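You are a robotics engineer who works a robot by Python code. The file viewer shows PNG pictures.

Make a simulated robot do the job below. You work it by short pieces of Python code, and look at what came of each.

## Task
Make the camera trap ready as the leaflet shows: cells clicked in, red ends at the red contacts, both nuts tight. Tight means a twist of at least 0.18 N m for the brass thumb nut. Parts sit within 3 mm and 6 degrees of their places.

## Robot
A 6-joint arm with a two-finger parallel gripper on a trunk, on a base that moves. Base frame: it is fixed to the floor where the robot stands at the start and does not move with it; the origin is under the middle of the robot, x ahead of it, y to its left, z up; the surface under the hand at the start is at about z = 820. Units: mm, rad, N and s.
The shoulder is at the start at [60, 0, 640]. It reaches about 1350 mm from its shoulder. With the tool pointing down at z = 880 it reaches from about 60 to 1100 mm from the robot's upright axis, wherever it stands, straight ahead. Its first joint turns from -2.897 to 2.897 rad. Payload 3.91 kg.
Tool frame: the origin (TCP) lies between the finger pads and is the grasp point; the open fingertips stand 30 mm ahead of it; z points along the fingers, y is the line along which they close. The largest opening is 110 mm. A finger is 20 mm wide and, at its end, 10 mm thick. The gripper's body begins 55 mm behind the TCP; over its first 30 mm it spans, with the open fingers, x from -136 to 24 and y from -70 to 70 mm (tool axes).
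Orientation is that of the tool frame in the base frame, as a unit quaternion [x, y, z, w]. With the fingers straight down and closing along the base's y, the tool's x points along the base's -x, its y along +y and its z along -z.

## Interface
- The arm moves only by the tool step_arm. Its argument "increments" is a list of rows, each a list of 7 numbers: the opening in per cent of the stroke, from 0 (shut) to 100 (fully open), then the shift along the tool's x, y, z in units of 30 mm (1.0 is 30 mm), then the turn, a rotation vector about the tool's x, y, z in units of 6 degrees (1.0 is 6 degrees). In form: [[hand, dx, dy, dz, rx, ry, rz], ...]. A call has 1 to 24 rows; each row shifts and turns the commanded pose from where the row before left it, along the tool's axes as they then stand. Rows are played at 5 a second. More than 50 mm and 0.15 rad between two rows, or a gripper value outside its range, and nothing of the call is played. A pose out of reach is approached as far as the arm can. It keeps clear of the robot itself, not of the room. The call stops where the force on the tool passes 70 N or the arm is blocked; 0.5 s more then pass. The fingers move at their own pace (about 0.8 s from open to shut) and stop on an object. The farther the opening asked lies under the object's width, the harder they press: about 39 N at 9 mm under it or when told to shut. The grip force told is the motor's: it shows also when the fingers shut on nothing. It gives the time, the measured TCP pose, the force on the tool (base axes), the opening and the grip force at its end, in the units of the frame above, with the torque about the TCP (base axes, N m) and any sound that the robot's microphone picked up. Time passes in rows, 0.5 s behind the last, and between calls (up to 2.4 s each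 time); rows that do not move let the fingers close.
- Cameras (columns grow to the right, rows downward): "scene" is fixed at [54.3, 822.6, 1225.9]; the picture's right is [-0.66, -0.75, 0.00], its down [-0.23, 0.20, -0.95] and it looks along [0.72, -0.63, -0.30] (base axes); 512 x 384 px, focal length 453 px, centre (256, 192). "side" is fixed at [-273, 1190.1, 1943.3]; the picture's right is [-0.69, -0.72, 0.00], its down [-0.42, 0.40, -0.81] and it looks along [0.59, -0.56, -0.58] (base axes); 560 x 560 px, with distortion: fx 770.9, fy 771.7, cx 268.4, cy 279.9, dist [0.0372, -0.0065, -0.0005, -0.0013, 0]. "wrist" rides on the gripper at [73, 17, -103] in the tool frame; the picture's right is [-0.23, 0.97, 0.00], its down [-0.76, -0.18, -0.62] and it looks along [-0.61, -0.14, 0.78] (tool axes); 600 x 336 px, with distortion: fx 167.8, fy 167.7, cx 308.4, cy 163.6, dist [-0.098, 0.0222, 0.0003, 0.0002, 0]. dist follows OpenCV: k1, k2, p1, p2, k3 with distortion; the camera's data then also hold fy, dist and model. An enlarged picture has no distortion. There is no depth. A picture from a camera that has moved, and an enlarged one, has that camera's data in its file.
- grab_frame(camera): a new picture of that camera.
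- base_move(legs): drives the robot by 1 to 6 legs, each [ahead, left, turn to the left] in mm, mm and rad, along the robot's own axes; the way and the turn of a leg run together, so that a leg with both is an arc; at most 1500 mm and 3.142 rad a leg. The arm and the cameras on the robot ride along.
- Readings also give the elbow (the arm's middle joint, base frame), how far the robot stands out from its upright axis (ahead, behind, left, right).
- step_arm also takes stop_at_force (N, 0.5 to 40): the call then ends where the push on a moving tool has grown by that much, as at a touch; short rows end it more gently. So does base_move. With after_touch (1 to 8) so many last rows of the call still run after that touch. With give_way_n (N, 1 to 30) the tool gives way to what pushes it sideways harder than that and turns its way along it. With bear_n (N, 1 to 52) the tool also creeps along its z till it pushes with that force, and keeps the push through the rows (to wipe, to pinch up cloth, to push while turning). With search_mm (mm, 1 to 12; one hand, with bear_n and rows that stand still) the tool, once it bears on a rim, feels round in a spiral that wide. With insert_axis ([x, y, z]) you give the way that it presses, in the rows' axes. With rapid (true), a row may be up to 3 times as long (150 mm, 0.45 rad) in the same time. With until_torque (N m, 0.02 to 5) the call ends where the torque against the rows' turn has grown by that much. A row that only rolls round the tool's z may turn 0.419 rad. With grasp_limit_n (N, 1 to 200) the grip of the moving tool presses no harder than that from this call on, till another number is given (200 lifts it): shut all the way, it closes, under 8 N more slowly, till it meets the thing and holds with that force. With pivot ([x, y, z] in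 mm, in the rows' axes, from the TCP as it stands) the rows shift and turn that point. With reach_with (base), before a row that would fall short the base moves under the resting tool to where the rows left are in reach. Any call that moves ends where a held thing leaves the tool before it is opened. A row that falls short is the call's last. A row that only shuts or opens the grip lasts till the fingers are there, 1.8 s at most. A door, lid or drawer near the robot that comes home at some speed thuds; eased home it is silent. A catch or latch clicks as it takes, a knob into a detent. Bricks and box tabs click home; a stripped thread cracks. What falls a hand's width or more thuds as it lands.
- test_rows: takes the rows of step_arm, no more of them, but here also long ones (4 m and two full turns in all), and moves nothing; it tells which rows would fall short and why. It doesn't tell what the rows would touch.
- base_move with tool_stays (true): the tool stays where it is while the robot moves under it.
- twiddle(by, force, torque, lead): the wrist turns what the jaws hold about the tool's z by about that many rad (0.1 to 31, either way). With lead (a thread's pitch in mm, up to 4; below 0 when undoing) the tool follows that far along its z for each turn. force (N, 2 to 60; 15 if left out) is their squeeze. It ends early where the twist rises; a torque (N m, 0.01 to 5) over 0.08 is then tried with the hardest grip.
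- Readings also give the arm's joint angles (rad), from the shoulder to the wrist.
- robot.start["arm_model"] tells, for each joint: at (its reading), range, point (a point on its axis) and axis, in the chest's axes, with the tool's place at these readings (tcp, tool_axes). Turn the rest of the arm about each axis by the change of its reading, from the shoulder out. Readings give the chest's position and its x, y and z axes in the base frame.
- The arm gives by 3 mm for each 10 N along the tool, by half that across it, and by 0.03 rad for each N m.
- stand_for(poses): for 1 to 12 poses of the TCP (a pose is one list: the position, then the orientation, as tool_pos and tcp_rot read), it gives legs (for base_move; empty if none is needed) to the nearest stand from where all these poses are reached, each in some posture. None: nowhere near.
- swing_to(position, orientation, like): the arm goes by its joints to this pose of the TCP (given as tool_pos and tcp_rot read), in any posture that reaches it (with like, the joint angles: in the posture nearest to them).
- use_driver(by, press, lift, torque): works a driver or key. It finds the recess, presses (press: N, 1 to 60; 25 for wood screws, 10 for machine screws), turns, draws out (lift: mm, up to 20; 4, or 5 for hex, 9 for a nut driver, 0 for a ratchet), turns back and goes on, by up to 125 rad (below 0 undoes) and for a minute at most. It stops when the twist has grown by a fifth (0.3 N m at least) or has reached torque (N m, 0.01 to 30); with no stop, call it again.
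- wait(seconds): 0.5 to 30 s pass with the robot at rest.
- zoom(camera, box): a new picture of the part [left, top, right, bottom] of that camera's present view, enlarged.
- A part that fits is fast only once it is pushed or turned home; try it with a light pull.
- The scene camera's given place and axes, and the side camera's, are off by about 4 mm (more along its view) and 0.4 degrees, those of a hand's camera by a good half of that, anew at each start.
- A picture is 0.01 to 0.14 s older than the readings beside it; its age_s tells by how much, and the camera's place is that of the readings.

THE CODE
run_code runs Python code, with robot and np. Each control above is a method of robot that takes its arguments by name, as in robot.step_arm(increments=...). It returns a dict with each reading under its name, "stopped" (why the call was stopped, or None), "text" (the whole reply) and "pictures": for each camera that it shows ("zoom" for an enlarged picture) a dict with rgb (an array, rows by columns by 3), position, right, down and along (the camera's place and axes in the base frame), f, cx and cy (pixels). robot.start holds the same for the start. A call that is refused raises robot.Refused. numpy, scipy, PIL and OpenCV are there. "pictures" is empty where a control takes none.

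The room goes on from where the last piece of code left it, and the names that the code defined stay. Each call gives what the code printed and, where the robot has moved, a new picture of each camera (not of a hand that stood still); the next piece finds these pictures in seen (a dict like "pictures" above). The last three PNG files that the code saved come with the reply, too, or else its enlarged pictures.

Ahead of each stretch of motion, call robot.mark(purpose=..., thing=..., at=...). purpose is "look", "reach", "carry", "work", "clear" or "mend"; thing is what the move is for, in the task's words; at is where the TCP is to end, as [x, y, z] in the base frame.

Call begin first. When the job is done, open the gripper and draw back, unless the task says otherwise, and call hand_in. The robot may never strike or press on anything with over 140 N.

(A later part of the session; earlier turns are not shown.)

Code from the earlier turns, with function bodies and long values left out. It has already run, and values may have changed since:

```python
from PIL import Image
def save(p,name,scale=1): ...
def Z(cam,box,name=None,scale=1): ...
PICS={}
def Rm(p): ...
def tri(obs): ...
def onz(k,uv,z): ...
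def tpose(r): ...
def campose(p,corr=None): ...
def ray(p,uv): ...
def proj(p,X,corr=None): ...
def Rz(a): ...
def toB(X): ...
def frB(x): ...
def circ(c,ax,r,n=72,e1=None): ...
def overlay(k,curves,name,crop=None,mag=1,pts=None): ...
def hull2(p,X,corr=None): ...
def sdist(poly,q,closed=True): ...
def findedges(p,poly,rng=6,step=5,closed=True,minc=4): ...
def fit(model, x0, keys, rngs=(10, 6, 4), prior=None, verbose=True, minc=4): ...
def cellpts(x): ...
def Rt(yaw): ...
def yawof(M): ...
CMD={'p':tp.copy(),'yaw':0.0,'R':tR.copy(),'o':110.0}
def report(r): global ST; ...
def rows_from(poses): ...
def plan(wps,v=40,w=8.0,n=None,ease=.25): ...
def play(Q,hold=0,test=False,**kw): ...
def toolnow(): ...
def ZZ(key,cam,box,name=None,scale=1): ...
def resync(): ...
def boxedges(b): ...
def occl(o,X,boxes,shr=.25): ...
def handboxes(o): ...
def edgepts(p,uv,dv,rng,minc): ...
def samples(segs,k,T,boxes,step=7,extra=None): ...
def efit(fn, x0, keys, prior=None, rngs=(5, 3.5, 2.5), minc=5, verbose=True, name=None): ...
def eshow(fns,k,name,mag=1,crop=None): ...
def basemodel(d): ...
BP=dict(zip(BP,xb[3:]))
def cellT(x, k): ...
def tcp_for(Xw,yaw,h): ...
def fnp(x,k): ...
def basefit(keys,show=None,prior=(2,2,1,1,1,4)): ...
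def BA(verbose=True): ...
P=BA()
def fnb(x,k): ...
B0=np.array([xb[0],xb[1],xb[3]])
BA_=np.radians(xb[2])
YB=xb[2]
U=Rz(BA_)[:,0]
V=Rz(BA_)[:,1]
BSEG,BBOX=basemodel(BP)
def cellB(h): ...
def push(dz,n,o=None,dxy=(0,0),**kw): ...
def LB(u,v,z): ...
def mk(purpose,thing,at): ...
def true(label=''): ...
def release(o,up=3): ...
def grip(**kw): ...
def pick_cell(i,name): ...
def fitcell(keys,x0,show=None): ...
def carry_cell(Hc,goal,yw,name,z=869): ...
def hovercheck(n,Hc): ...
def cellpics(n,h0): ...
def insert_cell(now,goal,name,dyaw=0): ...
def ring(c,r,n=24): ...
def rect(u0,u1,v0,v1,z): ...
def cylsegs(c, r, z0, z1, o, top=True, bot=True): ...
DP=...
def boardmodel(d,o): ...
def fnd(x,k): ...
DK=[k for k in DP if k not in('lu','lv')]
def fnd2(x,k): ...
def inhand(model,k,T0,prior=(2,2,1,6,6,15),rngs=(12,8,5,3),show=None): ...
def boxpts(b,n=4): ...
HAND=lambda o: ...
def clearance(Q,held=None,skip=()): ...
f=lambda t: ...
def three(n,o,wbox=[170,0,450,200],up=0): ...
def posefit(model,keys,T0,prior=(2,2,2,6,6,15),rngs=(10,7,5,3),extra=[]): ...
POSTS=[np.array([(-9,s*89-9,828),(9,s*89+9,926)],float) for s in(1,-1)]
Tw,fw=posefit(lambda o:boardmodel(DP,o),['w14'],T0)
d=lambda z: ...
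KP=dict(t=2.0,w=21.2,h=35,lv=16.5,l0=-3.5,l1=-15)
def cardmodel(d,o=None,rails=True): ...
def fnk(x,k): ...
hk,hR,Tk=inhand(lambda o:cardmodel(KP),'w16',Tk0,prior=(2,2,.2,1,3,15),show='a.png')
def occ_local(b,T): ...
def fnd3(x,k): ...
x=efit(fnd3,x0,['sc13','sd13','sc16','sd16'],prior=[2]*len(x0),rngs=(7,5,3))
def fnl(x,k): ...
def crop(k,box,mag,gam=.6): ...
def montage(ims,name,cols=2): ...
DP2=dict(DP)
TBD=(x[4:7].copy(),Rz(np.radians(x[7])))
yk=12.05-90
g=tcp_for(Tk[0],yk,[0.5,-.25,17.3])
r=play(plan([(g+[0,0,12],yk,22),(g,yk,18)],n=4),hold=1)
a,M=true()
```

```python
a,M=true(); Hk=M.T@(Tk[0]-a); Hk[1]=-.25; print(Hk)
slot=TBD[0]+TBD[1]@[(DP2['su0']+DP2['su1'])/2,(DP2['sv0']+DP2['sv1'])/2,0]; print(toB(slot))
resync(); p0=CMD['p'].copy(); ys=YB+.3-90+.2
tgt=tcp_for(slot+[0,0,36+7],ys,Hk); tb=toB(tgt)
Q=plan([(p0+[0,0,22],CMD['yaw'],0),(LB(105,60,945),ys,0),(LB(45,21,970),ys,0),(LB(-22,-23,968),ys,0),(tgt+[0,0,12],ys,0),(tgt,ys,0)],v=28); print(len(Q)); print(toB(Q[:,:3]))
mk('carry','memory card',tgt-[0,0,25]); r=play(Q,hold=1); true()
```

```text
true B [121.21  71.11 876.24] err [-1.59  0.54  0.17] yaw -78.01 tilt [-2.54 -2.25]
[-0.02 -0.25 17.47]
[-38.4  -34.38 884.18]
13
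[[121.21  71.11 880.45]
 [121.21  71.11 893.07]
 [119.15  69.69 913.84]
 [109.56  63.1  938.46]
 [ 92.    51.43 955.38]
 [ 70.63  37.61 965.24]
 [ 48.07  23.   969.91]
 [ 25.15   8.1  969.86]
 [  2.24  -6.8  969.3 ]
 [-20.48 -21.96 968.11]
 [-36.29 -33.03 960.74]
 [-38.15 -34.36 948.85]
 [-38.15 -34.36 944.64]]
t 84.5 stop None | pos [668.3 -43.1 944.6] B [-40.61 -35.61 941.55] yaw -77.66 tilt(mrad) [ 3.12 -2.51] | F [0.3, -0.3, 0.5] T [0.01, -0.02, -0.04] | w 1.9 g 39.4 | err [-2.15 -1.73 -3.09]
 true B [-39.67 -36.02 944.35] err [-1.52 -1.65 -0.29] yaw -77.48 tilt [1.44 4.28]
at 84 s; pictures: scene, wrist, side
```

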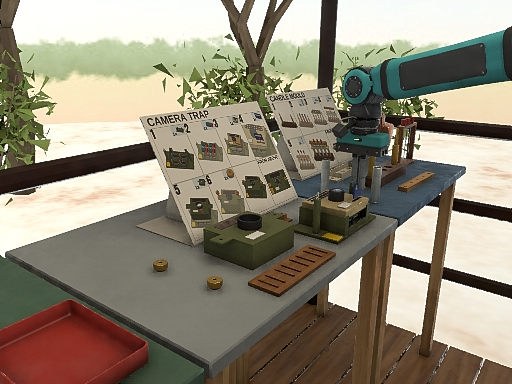

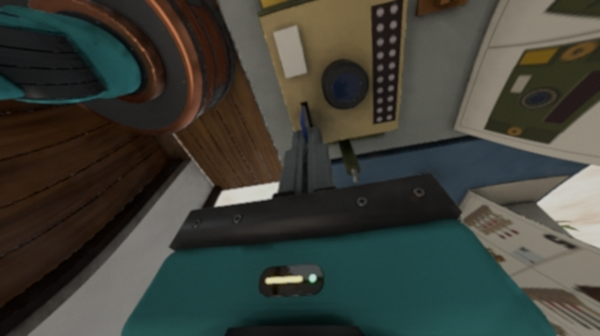

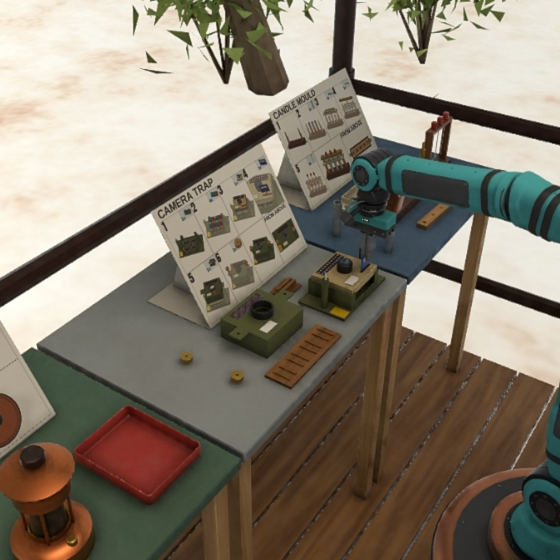

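```python
three(17,2,wbox=[240,60,380,180]); a,M=true()
ZZ('sc17z','scene',[325,170,385,215],None,2)['open']=2; ZZ('sd17z','side',[335,235,395,295],None,1.6)['open']=2
KP['h']=36
T0=(a+M@Hk,M@Rt(0).T@Rz(np.radians(90-.2)))
Tf,ff=posefit(lambda o:cardmodel(KP,rails=False),['sc17z','sd17z'],T0,prior=(2,2,2,10,10,15),rngs=(12,8,5,3))
bot=Tf[0]+Tf[1]@[0,0,-36]; print('bottom - slot (fixed)',(bot-slot)@Rz(BA_))
eshow([ff('sc17z')],'sc17z','b.png'); eshow([ff('sd17z')],'sd17z','c.png')
save(PICS['w17'],'a.png',2)
```

```text
true B [-39.67 -36.02 944.35] err [-1.52 -1.65 -0.29] yaw -77.48 tilt [1.44 4.28]
efit n 244 med 0.53
['sc17z', 'sd17z'] B [-39.48 -34.17 926.52] rot vs base (deg) [-0.72 -0.72  0.46]
bottom - slot (fixed) [-0.62 -0.24  6.34]
at 84 s; pictures: b.png, c.png, a.png
```

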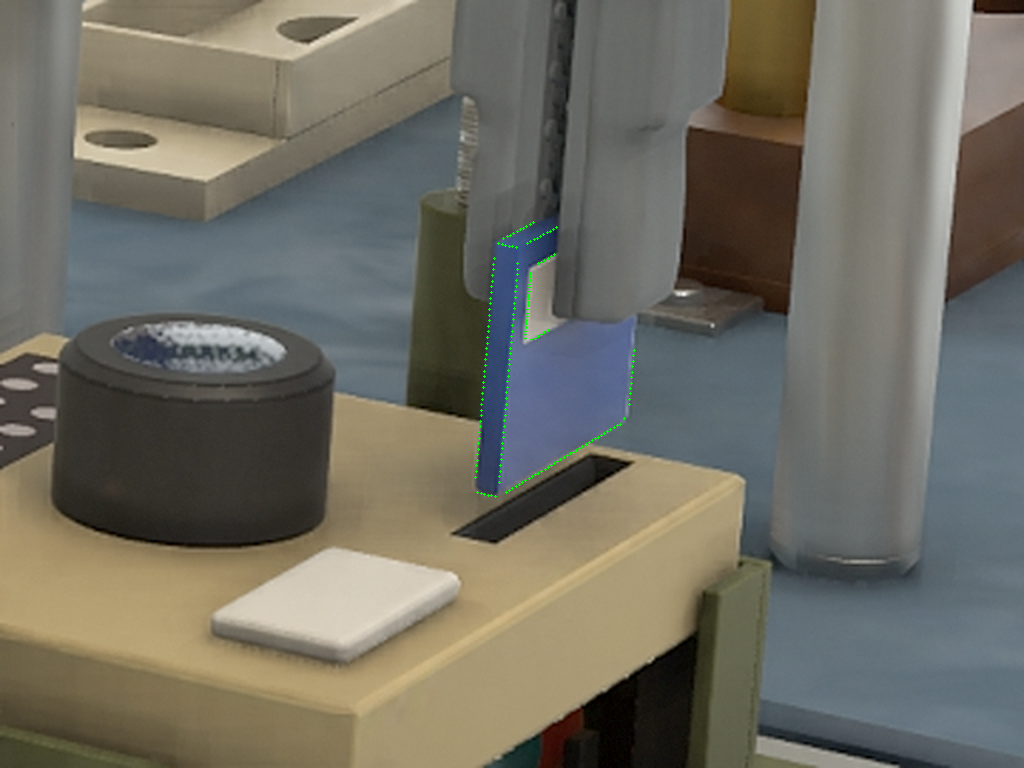

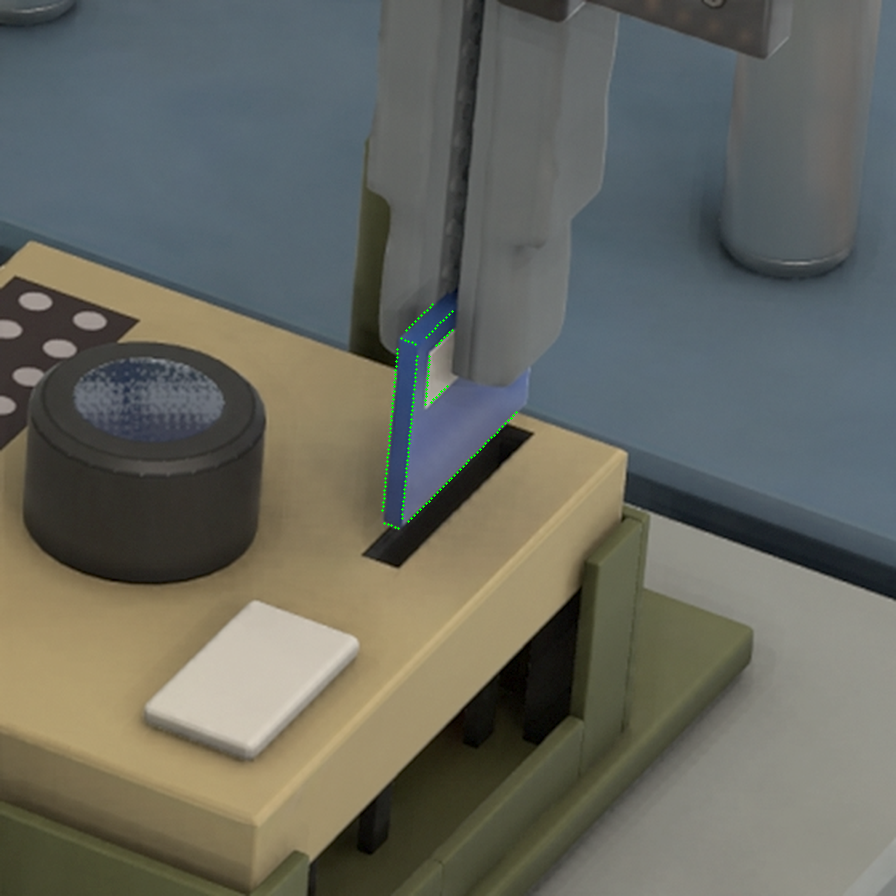

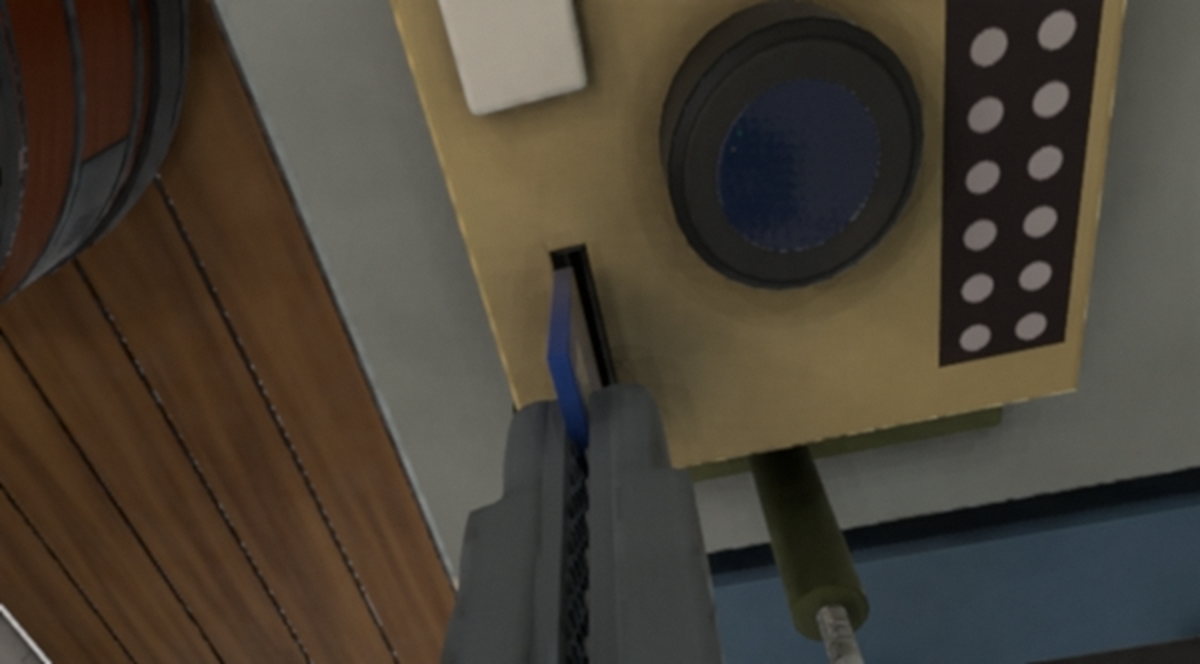

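```python
s=np.mean([toB(onz('w17',uv,884.18+B0[2])) for uv in((549,252),(585,243))],0); c=np.mean([toB(onz('w17',uv,890.5+B0[2])) for uv in((555,270),(571,266))],0); print(s,c,c-s,'expected v',-(23.4-21.5))
du=float(np.clip(-(-.62+(c-s)[0])/2,-1,1)); print(du)
d=lambda dz:CMD['p']+U*du+V*.2-[0,0,dz]; y=CMD['yaw']
Q=np.array([[*d(z),y,0] for z in (2,5,8,11,14,17,20,23,25,27,29)])
mk('work','memory card',d(24))
r=play(Q,stop_at_force=9); a,M=true(); print('card top',toB(a+M@Hk))
```

```text
[-39.1  -11.57 884.18] [-40.02 -12.91 890.5 ] [-0.93 -1.34  6.32] expected v -1.8999999999999986
0.7730458412542496
t 87.4 stop stopped in row 11: the force on the tool changed by as much as was asked; the commanded pose now lies on the row's line, as far along as the tool got | pos [668.2 -43.1 921.2] B [-40.71 -35.59 918.15] yaw -77.66 tilt(mrad) [ 5.93 -2.2 ] | F [0.5, 0.3, 1.6] T [-0.02, -0.05, 0.01] | w 1.9 g 39.2 | err [-2.97 -2.08  2.51]
    stopped in row 11: the force on the tool changed by as much as was asked; the commanded pose now lies on the row's line, as far along as the tool got
 true B [-39.26 -36.42 920.56] err [0. 0. 0.] yaw -77.58 tilt [3.59 0.2 ]
card top [-39.45 -36.45 903.09]
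at 87 s; pictures: scene, wrist, side
```

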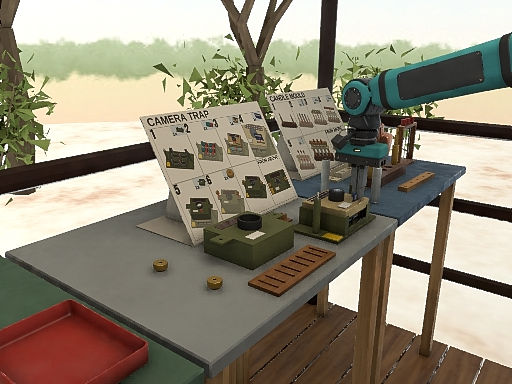

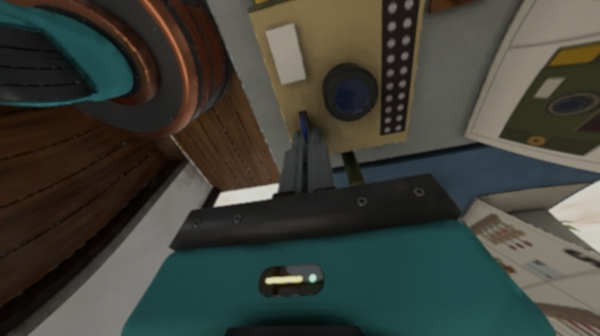

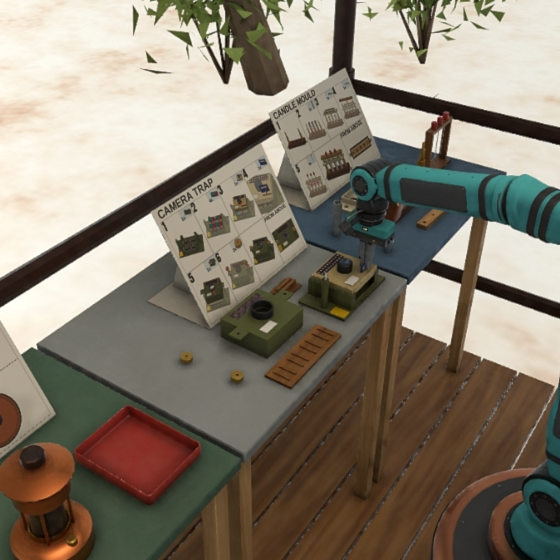

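```python
a,M=true()
ZZ('sc18z','scene',[325,170,385,215],None,2)['open']=2; ZZ('sd18z','side',[335,235,395,295],None,1.6)['open']=2
T0=(a+M@Hk,M@Rt(0).T@Rz(np.radians(90-.2)))
Tf,ff=posefit(lambda o:cardmodel(KP,rails=False),['sc18z','sd18z'],T0,prior=(2,2,2,10,10,15),rngs=(12,8,5,3),extra=[np.array([(-57,-62,862),(56,62,884.2)])])
bot=Tf[0]+Tf[1]@[0,0,-36]; print('bottom - slot (fixed)',(bot-slot)@Rz(BA_))
eshow([ff('sc18z')],'sc18z','b.png')
```

```text
true B [-39.26 -36.42 920.56] err [0. 0. 0.] yaw -77.58 tilt [3.59 0.2 ]
efit n 136 med 1.41
['sc18z', 'sd18z'] B [-36.59 -28.7  900.03] rot vs base (deg) [14.17 -2.67 15.87]
bottom - slot (fixed) [  2.24  14.61 -19.03]
at 87 s; pictures: b.png
```

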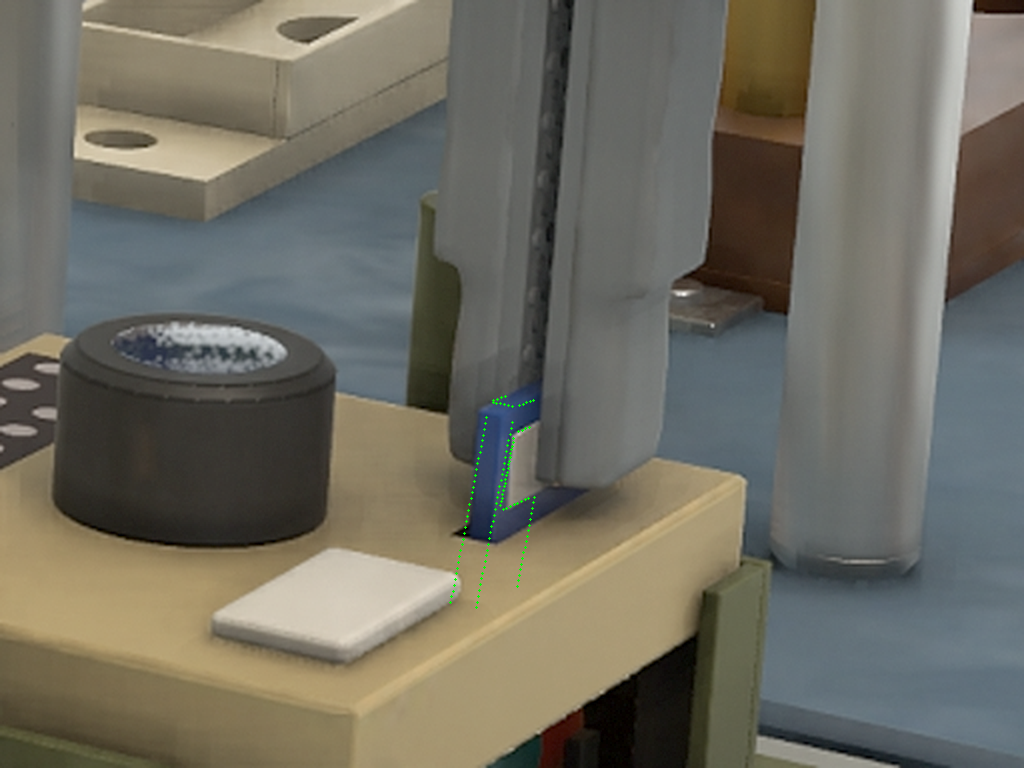

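```python
r=push(7,5,stop_at_force=16); a,M=true(); print('card top',toB(a+M@Hk))
ZZ('t','scene',[325,170,385,215],'a.png',2)
```

```text
t 88.5 stop None | pos [668.2 -43.2 921. ] B [-40.73 -35.69 917.95] yaw -77.66 tilt(mrad) [ 5.93 -2.2 ] | F [-1.0, 2.9, 15.5] T [0.01, 0.06, -0.02] | w 1.9 g 39.2 | err [-1.65  0.45 -2.46]
 true B [-39.2  -36.47 920.41] err [0. 0. 0.] yaw -77.61 tilt [3.68 0.84]
card top [-39.39 -36.48 902.94]
at 89 s; pictures: scene, wrist, side, a.png
```

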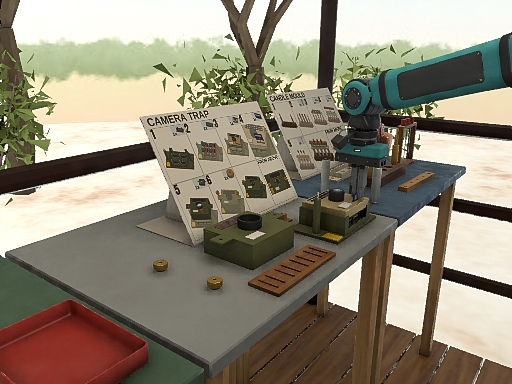

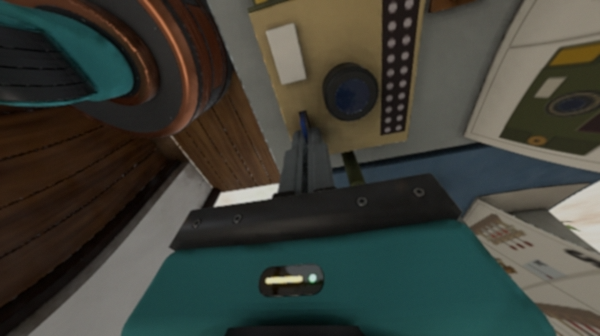

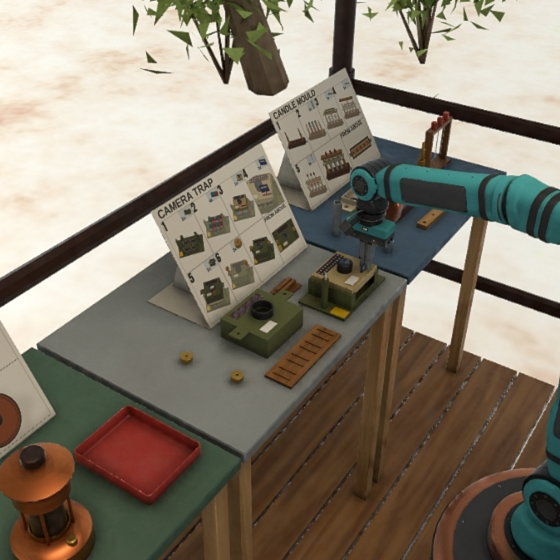

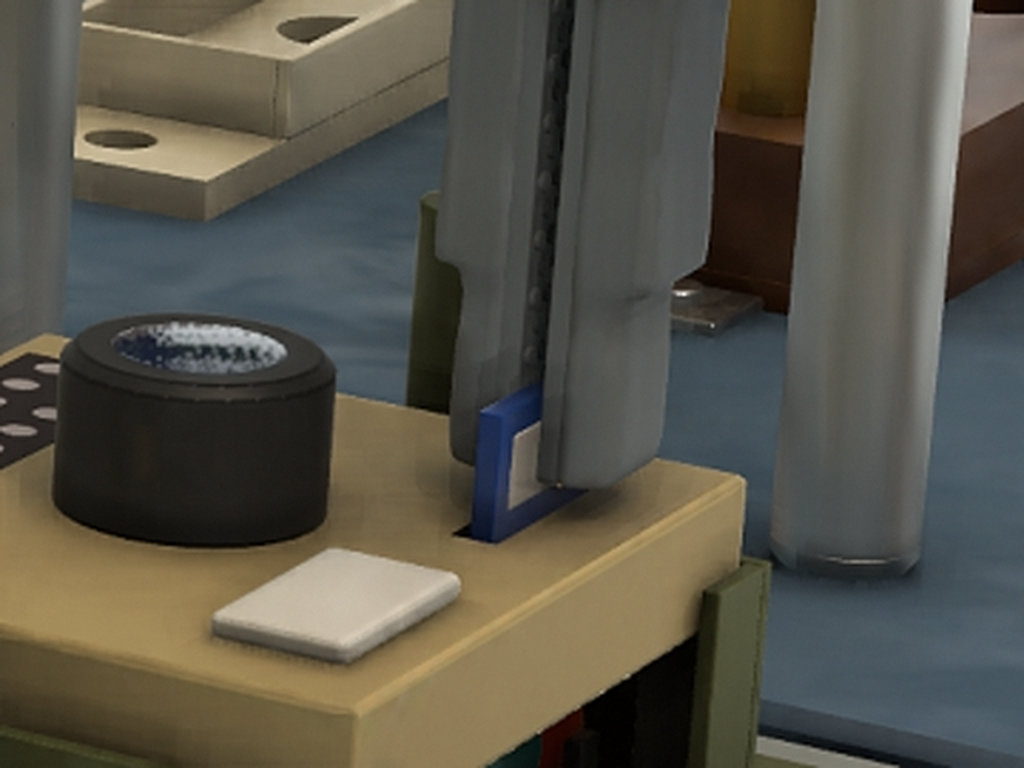

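```python
CP=dict(hu=64.7,hv=70.7,h=53.5,eu=15,ev=103.3,et=4,ho=89.2,hr=3.5,ro=25,ri=21.5,rh=17,lu0=-52,lu1=-32,lv0=12,lv1=52,gu0=30,gu1=54,gv=51)
def covermodel(d,o):
    from types import SimpleNamespace as NS
    b=NS(**d); box=np.array([(-b.hu,-b.hv,-b.h),(b.hu,b.hv,0)]); ears=[np.array([(-b.eu,s*b.hv,-b.et),(b.eu,s*b.ev,0)]) for s in(1,-1)]
    S=[np.array(boxedges(box))]+[np.array(boxedges(e)) for e in ears]+[ring((0,s*b.ho,0),b.hr,12) for s in(1,-1)]+[rect(b.lu0,b.lu1,b.lv0,b.lv1,.3),rect(b.gu0,b.gu1,-b.gv,b.gv,.3),cylsegs((0,0),b.ro,0,b.rh,o),ring((0,0,b.rh),b.ri)]
    q=b.ro*.7; q2=b.ro*.92; q3=b.ro*.38
    return np.vstack(S),[box]+ears+[np.array([(-i,-j,0),(i,j,b.rh)]) for i,j in((q,q),(q2,q3),(q3,q2))]
cc=(P['c_hL']+P['c_hR'])/2; ang=np.degrees(np.arctan2(*(P['c_hL']-P['c_hR'])[[1,0]]))-90; Mc=Rz(np.radians(ang)); print(cc,ang)
for k in('cl_fl','cl_br','c_fl','c_br','c_hL'): print(k,(P[k]-cc)@Mc)
for n,uv,z in [('ear',(128,654),0),('ear',(237,702),0),('grille',(131,477),0),('grille',(210,513),0),('grille',(467,301),0),('ringL',(335,398),17),('ringR',(553,398),17),('ring far',(444,328),17),('ring near bottom',(444,518),0)]:
    print(n,(onz('sd_cover',uv,cc[2]+z)-cc)@Mc)
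```

```text
[726.21 248.67 874.45] 10.785059581635451
cl_fl [-50.35  52.58   1.15]
cl_br [-30.6   12.65   1.16]
c_fl [-65.02  71.58  -0.08]
c_br [ 64.34 -71.6   -0.02]
c_hL [ 0.   89.51  0.02]
ear [ 15.35 104.02   0.  ]
ear [-15.6  103.22   0.  ]
grille [55.42 51.12  0.  ]
grille [31.68 51.21  0.  ]
grille [ 30.99 -52.55   0.  ]
ringL [20.79 15.71 17.  ]
ringR [-21.54 -14.39  17.  ]
ring far [ 15.85 -21.9   17.  ]
ring near bottom [-14.65  20.62   0.  ]
at 89 s; pictures: none, as the robot has not moved
```

```python
CP.update(hv=71.5,eu=15.5,ev=103.6,ho=89.4,ro=26,ri=22,lu0=-50.4,lu1=-30.6,lv0=12.6,lv1=52.5,gu0=31.3,gu1=55.3,gv=51.8); CK=list(CP)
def fnc(x,k):
    T=(x[:3],Rz(np.radians(x[3]))); o=(campose(PICS[k])[0]-T[0])@T[1]; d=dict(CP)
    if len(x)>4: d.update(zip(CK,x[4:]))
    segs,bx=covermodel(d,o); return segs,T,bx
x0=np.r_[cc,ang,list(CP.values())]
xc=efit(fnc,x0,['sd_cover','sc_cover','w0_cover'],prior=[2]*len(x0),rngs=(8,6,4,3))
print(xc[:4],toB(xc[:3]),{k:round(float(v),2) for k,v in zip(CK,xc[4:])}); CP.update(zip(CK,xc[4:]))
eshow([fnc(xc,'sc_cover')],'sc_cover','a.png')
mk('clear','memory card',toolnow()[0]+[0,0,25])
release(14,5.5)
p0=CMD['p'].copy(); g=xc[:3]+[0,0,33]; yc=xc[3]-90; gb=toB(g)
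Q=plan([(p0+[0,0,22],CMD['yaw'],14),(LB(-25,5,968),yc,30),(LB(15,100,974),yc,55),(LB(gb[0]-10,gb[1]-22,958),yc,74),(g+[0,0,24],yc,74)],v=40); print(len(Q)); clearance(Q)
mk('reach','cover',g); r=play(Q,hold=1); true()
```

```text
efit n 1910 med 0.48
[726.05 248.86 874.52  10.58] [ 75.38 238.47 871.47] {'hu': 64.96, 'hv': 71.05, 'h': 53.81, 'eu': 16.07, 'ev': 103.38, 'et': 3.82, 'ho': 89.18, 'hr': 3.72, 'ro': 25.88, 'ri': 22.01, 'rh': 18.08, 'lu0': -49.74, 'lu1': -29.36, 'lv0': 11.43, 'lv1': 51.54, 'gu0': 32.07, 'gu1': 55.45, 'gv': 52.3}
t 89.4 stop None | pos [669.9 -43.9 919.5] B [-39.21 -36.72 916.45] yaw -77.66 tilt(mrad) [ 5.93 -2.2 ] | F [-0.2, -1.2, -0.1] T [-0.02, 0.02, -0.01] | w 14.0 g 0.0 | err [-2.03 -1.73 -1.07]
12
clearance {'leaflet': (85.5, 11), 'studs': (22.0, 5), 'tube': (74.4, 0), 'cover': (5.9, 11)}
t 93.1 stop None | pos [725.2 245.5 931.3] B [ 73.87 235.35 928.25] yaw -79.86 tilt(mrad) [-0.78 -7.17] | F [0.6, -0.6, -0.8] T [0.01, 0.02, 0.0] | w 74.4 g 0.0 | err [-0.85 -3.36 -0.22]
 true B [ 76.77 235.09 929.57] err [ 1.39 -3.38  1.1 ] yaw -79.64 tilt [-1.17 -3.89]
at 93 s; pictures: scene, wrist, side, a.png
```

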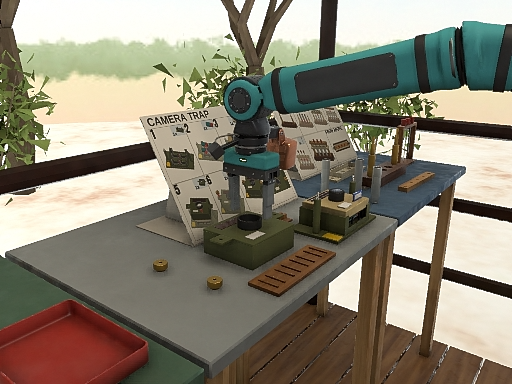

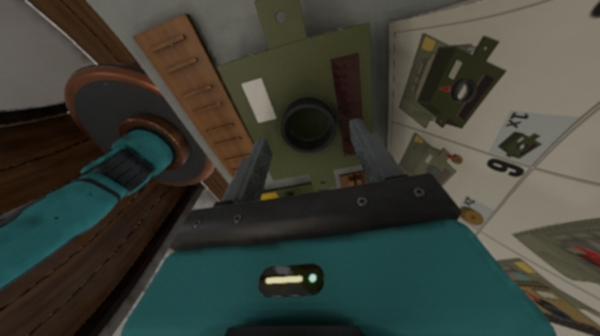

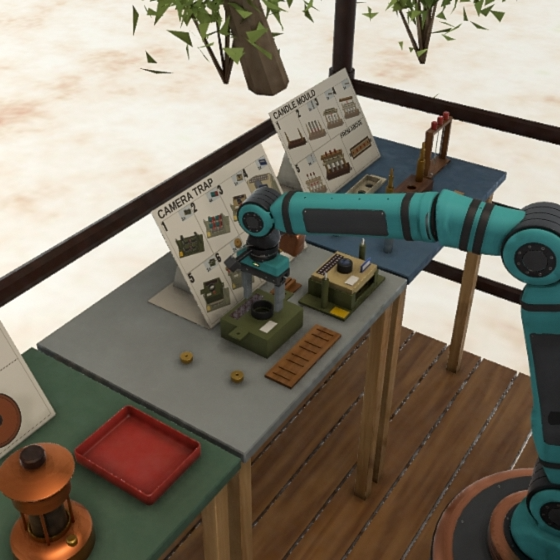

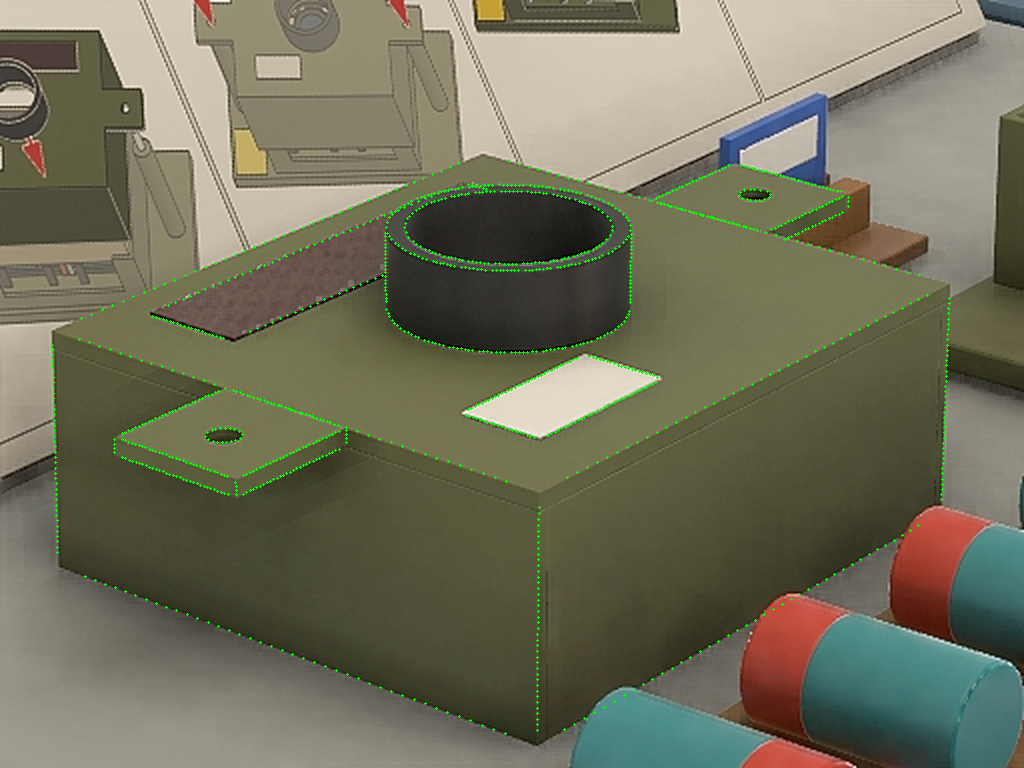

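```python
a,M=true()
ZZ('w19','wrist',[190,0,420,200],None,2)['open']=74
hc,hR,Tc=inhand(lambda o:covermodel(CP,o),'w19',(xc[:3],Rz(np.radians(xc[3]))),prior=(2,2,.3,1,1,15),show='a.png')
ZZ('sc19z','scene',[325,170,385,215],None,2)['open']=74; ZZ('sd19z','side',[335,235,395,295],None,1.6)['open']=74
def cardin(o):
    segs,bx=cardmodel(KP,rails=False); return segs,bx+[np.array([(-20,-30,-40),(60,60,-17.5)])]
Tf,ff=posefit(cardin,['sc19z','sd19z'],(LB(-39.3,-34.3,902),Rz(BA_)),prior=(1,1,1,10,3,5),rngs=(10,6,4,3))
print('card top centre - slot',(Tf[0]-slot)@Rz(BA_),'bottom',(Tf[0]+Tf[1]@[0,0,-36]-slot)@Rz(BA_))
eshow([ff('sc19z')],'sc19z','b.png'); eshow([ff('sd19z')],'sd19z','c.png')
```

```text
true B [ 76.77 235.09 929.57] err [ 1.39 -3.38  1.1 ] yaw -79.64 tilt [-1.17 -3.89]
efit n 555 med 0.75
shift [ 1.47  0.18  1.18 -0.69  2.55 -3.44] in tool [ 3.46  0.11 56.91] yaw 10.387163669702156
efit n 307 med 0.62
['sc19z', 'sd19z'] B [-38.99 -33.68 902.47] rot vs base (deg) [-0.12 -0.02  0.61]
card top centre - slot [-0.58  0.7  18.29] bottom [ -0.57   0.63 -17.71]
at 93 s; pictures: a.png, b.png, c.png
```

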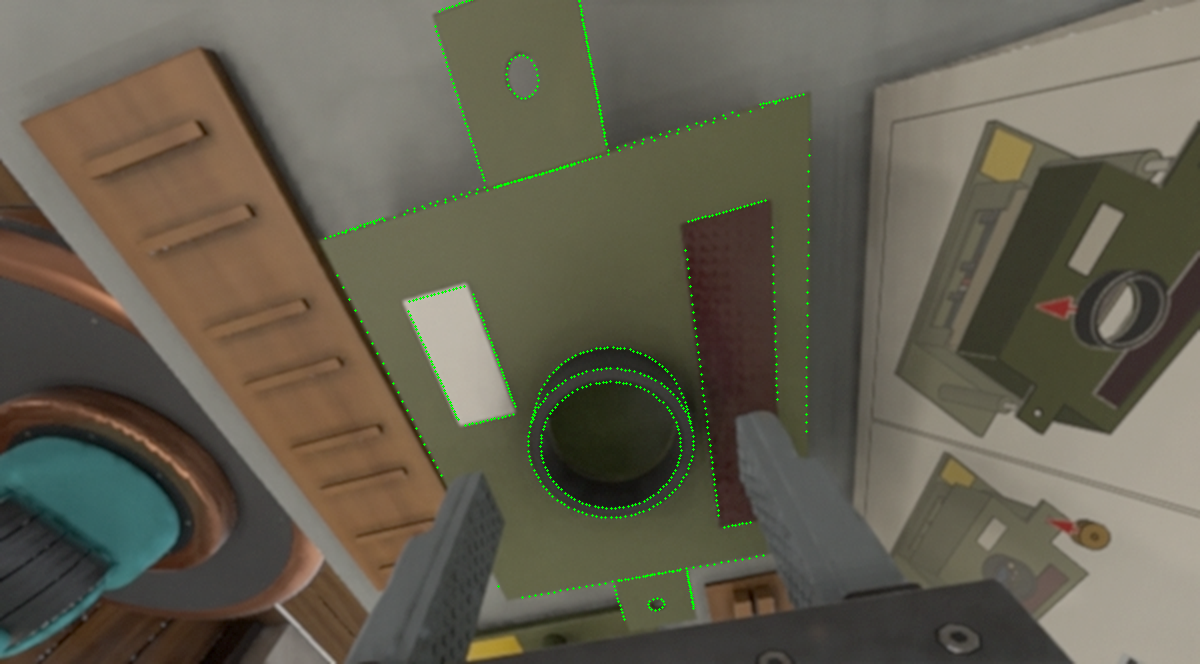

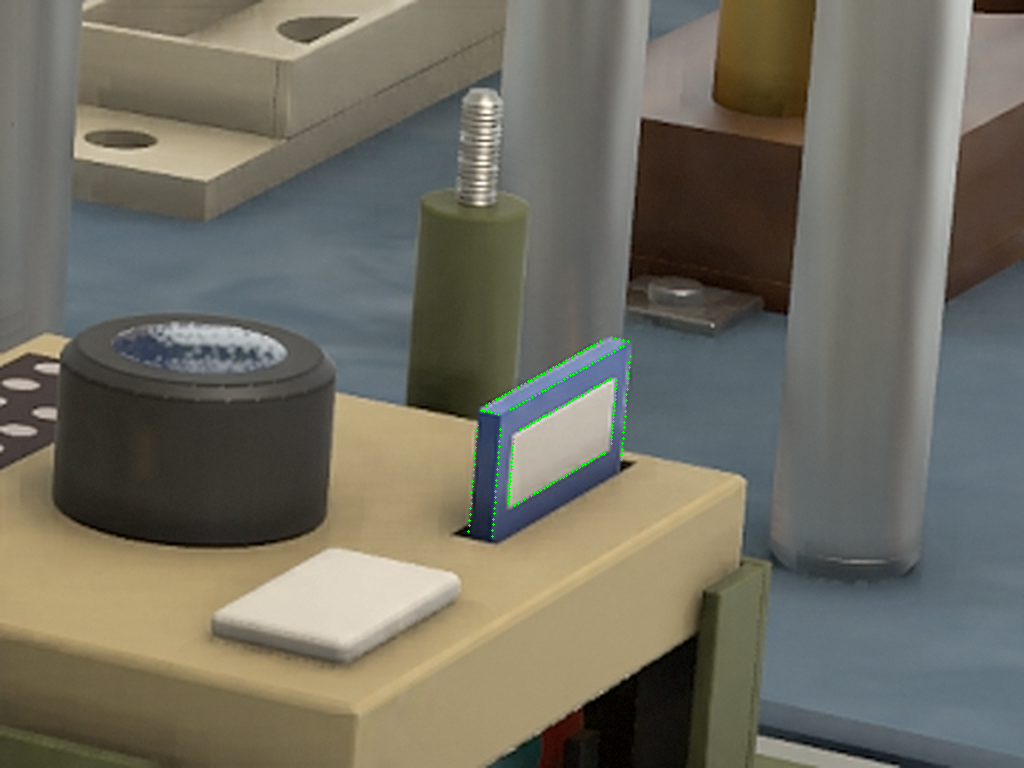

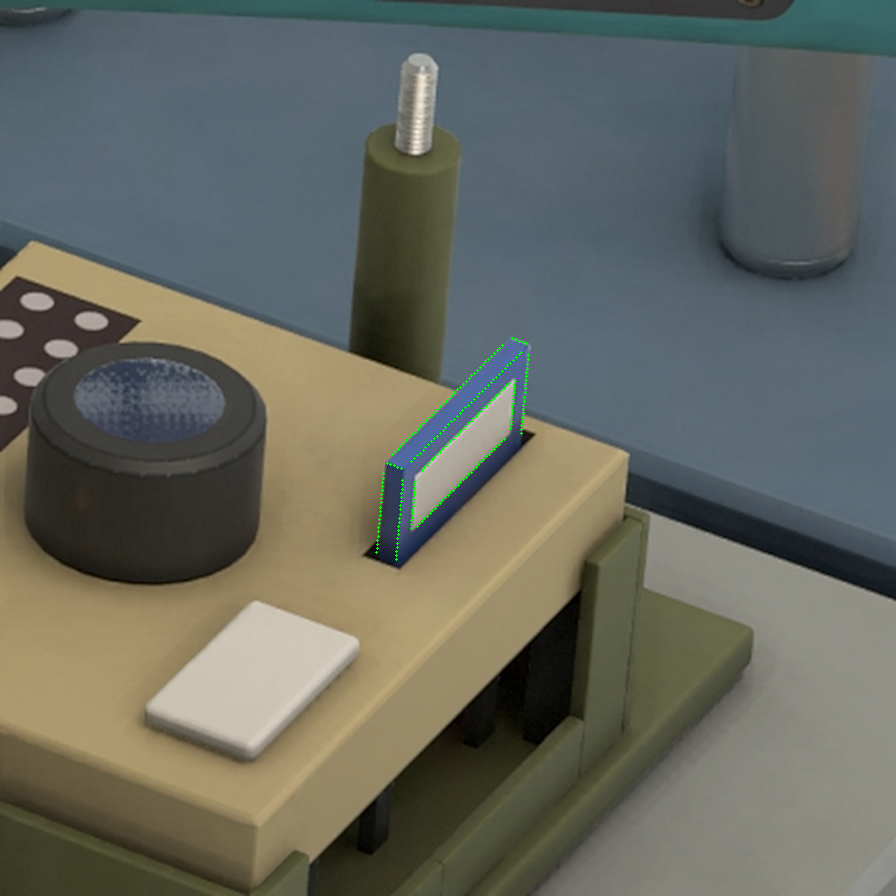

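```python
resync(); yc=10.4-90
g=tcp_for(Tc[0],yc,[0.4,-.25,33])
r=play(plan([(g+[0,0,13],yc,72),(g,yc,68)],n=4),hold=1); a,M=true()
if not r['stopped'] and np.linalg.norm(a-g)<3: grip()
```

```text
t 94.2 stop None | pos [725.1 250.  904.9] B [ 74.69 239.78 901.85] yaw -79.86 tilt(mrad) [-3.07  2.57] | F [0.2, -0.5, -0.4] T [-0.02, -0.02, -0.01] | w 67.7 g 0.2 | err [-2.74  1.31 -3.8 ]
 true B [ 76.2  237.94 904.77] err [-0.9  -0.   -0.87] yaw -79.61 tilt [-4.    6.79]
t 95.5 stop None | pos [724.6 250.5 904.7] B [ 74.3  240.37 901.65] yaw -79.77 tilt(mrad) [-1.28 -1.54] | F [-1.1, -0.3, -0.3] T [0.35, -0.11, 0.06] | w 49.8 g 39.1 | err [-3.24  1.81 -4.  ]
    mean force: [0.06, -0.06, 0.19]
at 96 s; pictures: scene, wrist, side
```

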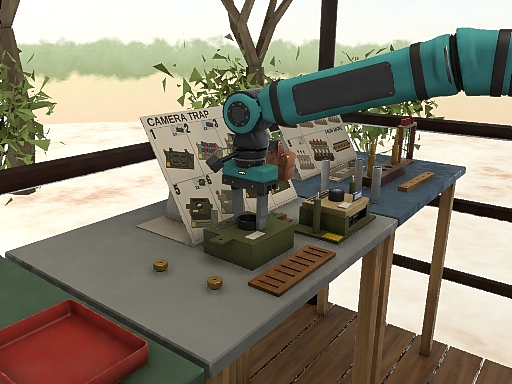

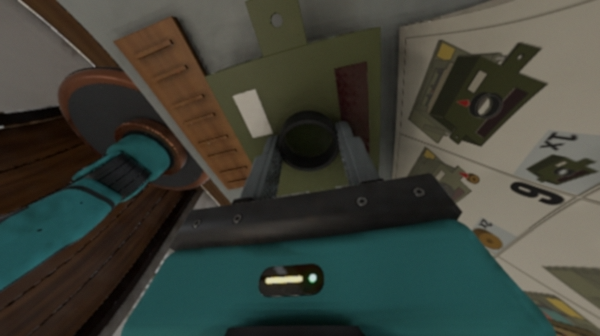

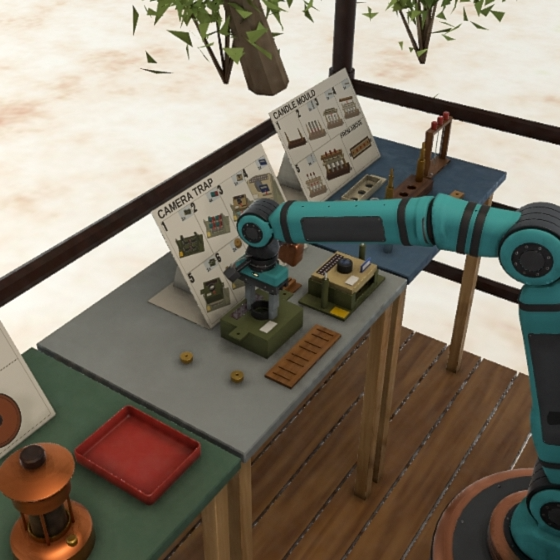

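```python
a,M=true()
ZZ('w20','wrist',[190,0,420,200],None,2)['open']=52
Hv,HvR,Tc=inhand(lambda o:covermodel(CP,o),'w20',Tc,prior=(2,2,.5,2,2,15),show='a.png')
def fns(x,k):
    o=toB(campose(PICS[k])[0]); S=[]
    for u,v in(x[:2],x[2:4]): S+=[cylsegs((u,v),x[4],890,x[5],o,bot=False),cylsegs((u,v),x[6],x[5]+1,x[7]-1.2,o,top=False,bot=False),ring((u,v,x[7]),x[6]-1,8)]
    return np.vstack(S),(B0,Rz(BA_)),[np.array([(u-2,v-2,909),(u+2,v+2,925)]) for u,v in(x[:2],x[2:4])]
xs=efit(fns,[0,89.3,0,-89,8,908,3,925],['sd_base','sc_base','sd16','sc16','w0_base','w1_base','w13'],prior=[2]*8,rngs=(6,4,3)); print('studs all',xs)
xs2=efit(fns,xs,['sd_base','sc_base','sd16','sc16'],prior=[2]*8,rngs=(4,3)); print('studs fixed',xs2)
eshow([fns(xs2,'sc_base')],'sc_base','b.png',1.5,(250,60,750,400))
held=np.vstack([boxpts([(-65,-71,-54),(65,71,0)],14),boxpts([(-16,-104,-4),(16,104,0)],10)])@HvR.T+Hv
relyaw=np.degrees(np.arctan2((Rt(0)@HvR)[1,0],(Rt(0)@HvR)[0,0])); y2=YB-relyaw; print(relyaw,y2)
resync(); p0=CMD['p'].copy(); tgt=tcp_for(LB(0,0,968),y2,Hv)
Q=plan([(p0+[0,0,40],CMD['yaw'],0),(LB(70,225,1000),y2,0),(LB(45,140,1028),y2,0),(LB(10,30,1028),y2,0),(tgt+[0,0,12],y2,0),(tgt,y2,0)],v=32); print(len(Q)); print(toB(Q[:,:3])); clearance(Q,held,skip=('cover',))
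```

```text
true B [ 76.97 239.25 904.72] err [-0.12  1.31 -0.93] yaw -79.54 tilt [-5.9   2.25]
efit n 513 med 0.83
shift [ -0.91   1.59   0.99 -10.33  -1.47  -1.03] in tool [ 0.72 -0.53 31.09] yaw 10.326521063348004
efit n 591 med 0.73
studs all [  0.23  88.93   0.07 -89.37   7.92 907.52   2.99 924.89]
efit n 444 med 0.54
studs fixed [ -0.26  89.81  -0.17 -88.63   7.9  907.86   2.96 925.32]
89.87068892695426 -78.12073283221645
15
[[  76.97  239.25  908.97]
 [  76.97  239.25  921.71]
 [  76.97  239.25  942.94]
 [  75.05  235.73  972.3 ]
 [  69.63  224.05 1001.12]
 [  61.5   197.67 1016.52]
 [  53.17  168.14 1024.91]
 [  44.32  137.76 1028.  ]
 [  34.8   107.37 1028.  ]
 [  25.04   77.05 1028.  ]
 [  15.29   46.74 1028.  ]
 [   6.47   18.59 1025.88]
 [   1.09    1.11 1015.59]
 [   0.53   -0.72 1003.34]
 [   0.53   -0.72  999.09]]
clearance {'leaflet': (40.3, 0), 'studs': (15.8, 11), 'tube': (129.2, 14)}
at 96 s; pictures: a.png, b.png
```

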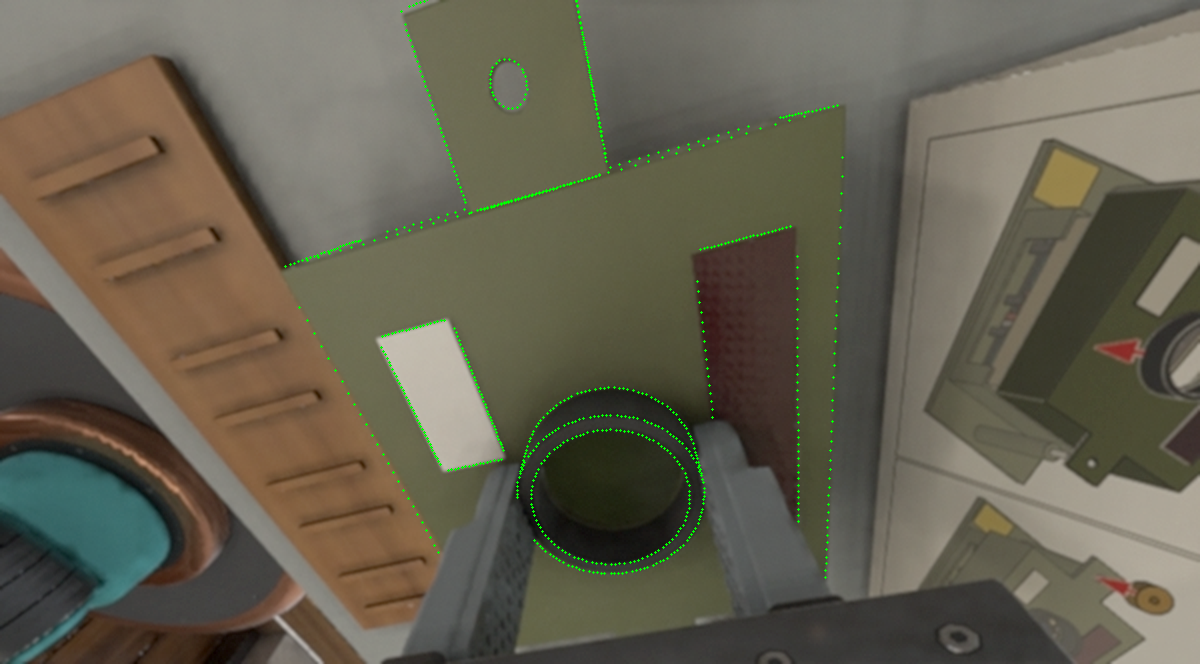

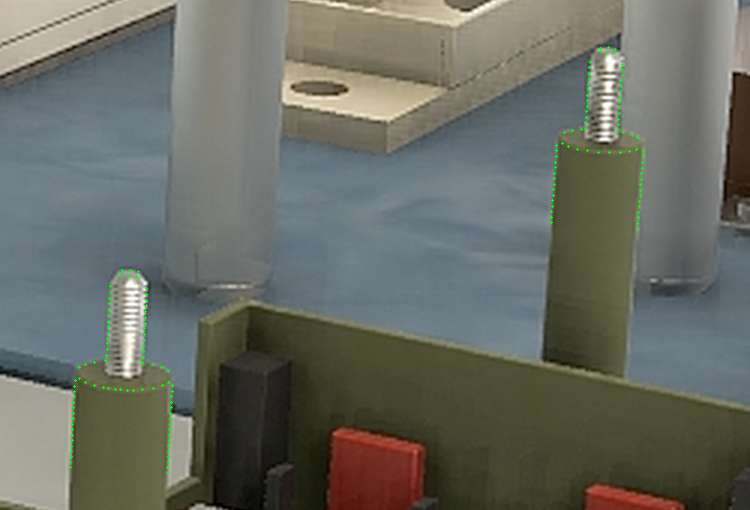

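```python
tgt=tcp_for(LB(0,0.5,944),y2,Hv)
Q=plan([(p0+[0,0,40],CMD['yaw'],0),(LB(70,225,1000),y2,0),(LB(45,140,1028),y2,0),(LB(10,30,1028),y2,0),(tgt+[0,0,34],y2,0),(tgt,y2,0)],v=28); print(len(Q))
mk('carry','cover',tgt-[0,0,32]); r=play(Q,hold=1); true()
```

```text
19
t 100.1 stop None | pos [698.6  -0.1 976.8] B [ -2.19   0.32 973.75] yaw -78.39 tilt(mrad) [ 4.36 -0.98] | F [-0.3, 0.0, -3.5] T [0.02, -0.02, -0.01] | w 49.8 g 39.0 | err [-2.77 -0.03 -1.34]
 true B [ -0.37  -0.71 975.47] err [-0.9  -0.49  0.38] yaw -78.18 tilt [ 2.54 -0.07]
at 100 s; pictures: scene, wrist, side
```

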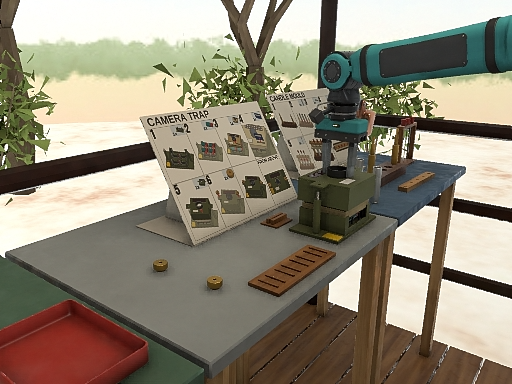

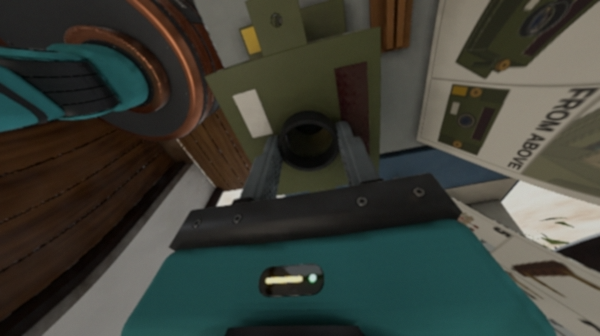

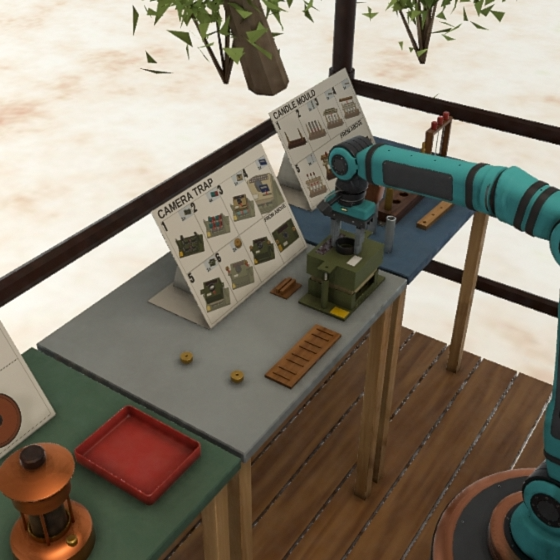

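```python
def covercheck(n):
    global Tf,Tw
    three(n,50,wbox=[190,0,420,200],up=12); a,M=true(); T0=(a+M@Hv,M@HvR); print('by pose',toB(T0[0]))
    Tw,fw=posefit(lambda o:covermodel(CP,o),[f'w{n}'],T0); Tf,ff=posefit(lambda o:covermodel(CP,o),[f'sc{n}',f'sd{n}'],T0,extra=POSTS)
    for s,st in((1,xs2[:2]),(-1,xs2[2:4])): print('hole - stud (fixed)',toB(Tf[0]+Tf[1]@[0,s*CP['ho'],0])-[*st,925.3])
    eshow([fw(f'w{n}'),fns(xs,f'w{n}')],f'w{n}','a.png'); eshow([ff(f'sc{n}')],f'sc{n}','b.png'); eshow([ff(f'sd{n}')],f'sd{n}','c.png')
covercheck(21)
```

```text
true B [ -0.37  -0.71 975.47] err [-0.9  -0.49  0.38] yaw -78.18 tilt [ 2.54 -0.07]
by pose [ -0.82  -0.01 944.38]
efit n 527 med 0.76
['w21'] B [ -0.69   0.04 944.44] rot vs base (deg) [-0.77 -0.44  0.03]
efit n 1138 med 0.47
['sc21', 'sd21'] B [ -1.25   0.   943.4 ] rot vs base (deg) [-0.28 -0.4   0.17]
hole - stud (fixed) [-1.26 -0.62 17.66]
hole - stud (fixed) [-0.82 -0.56 18.54]
at 100 s; pictures: a.png, b.png, c.png
```

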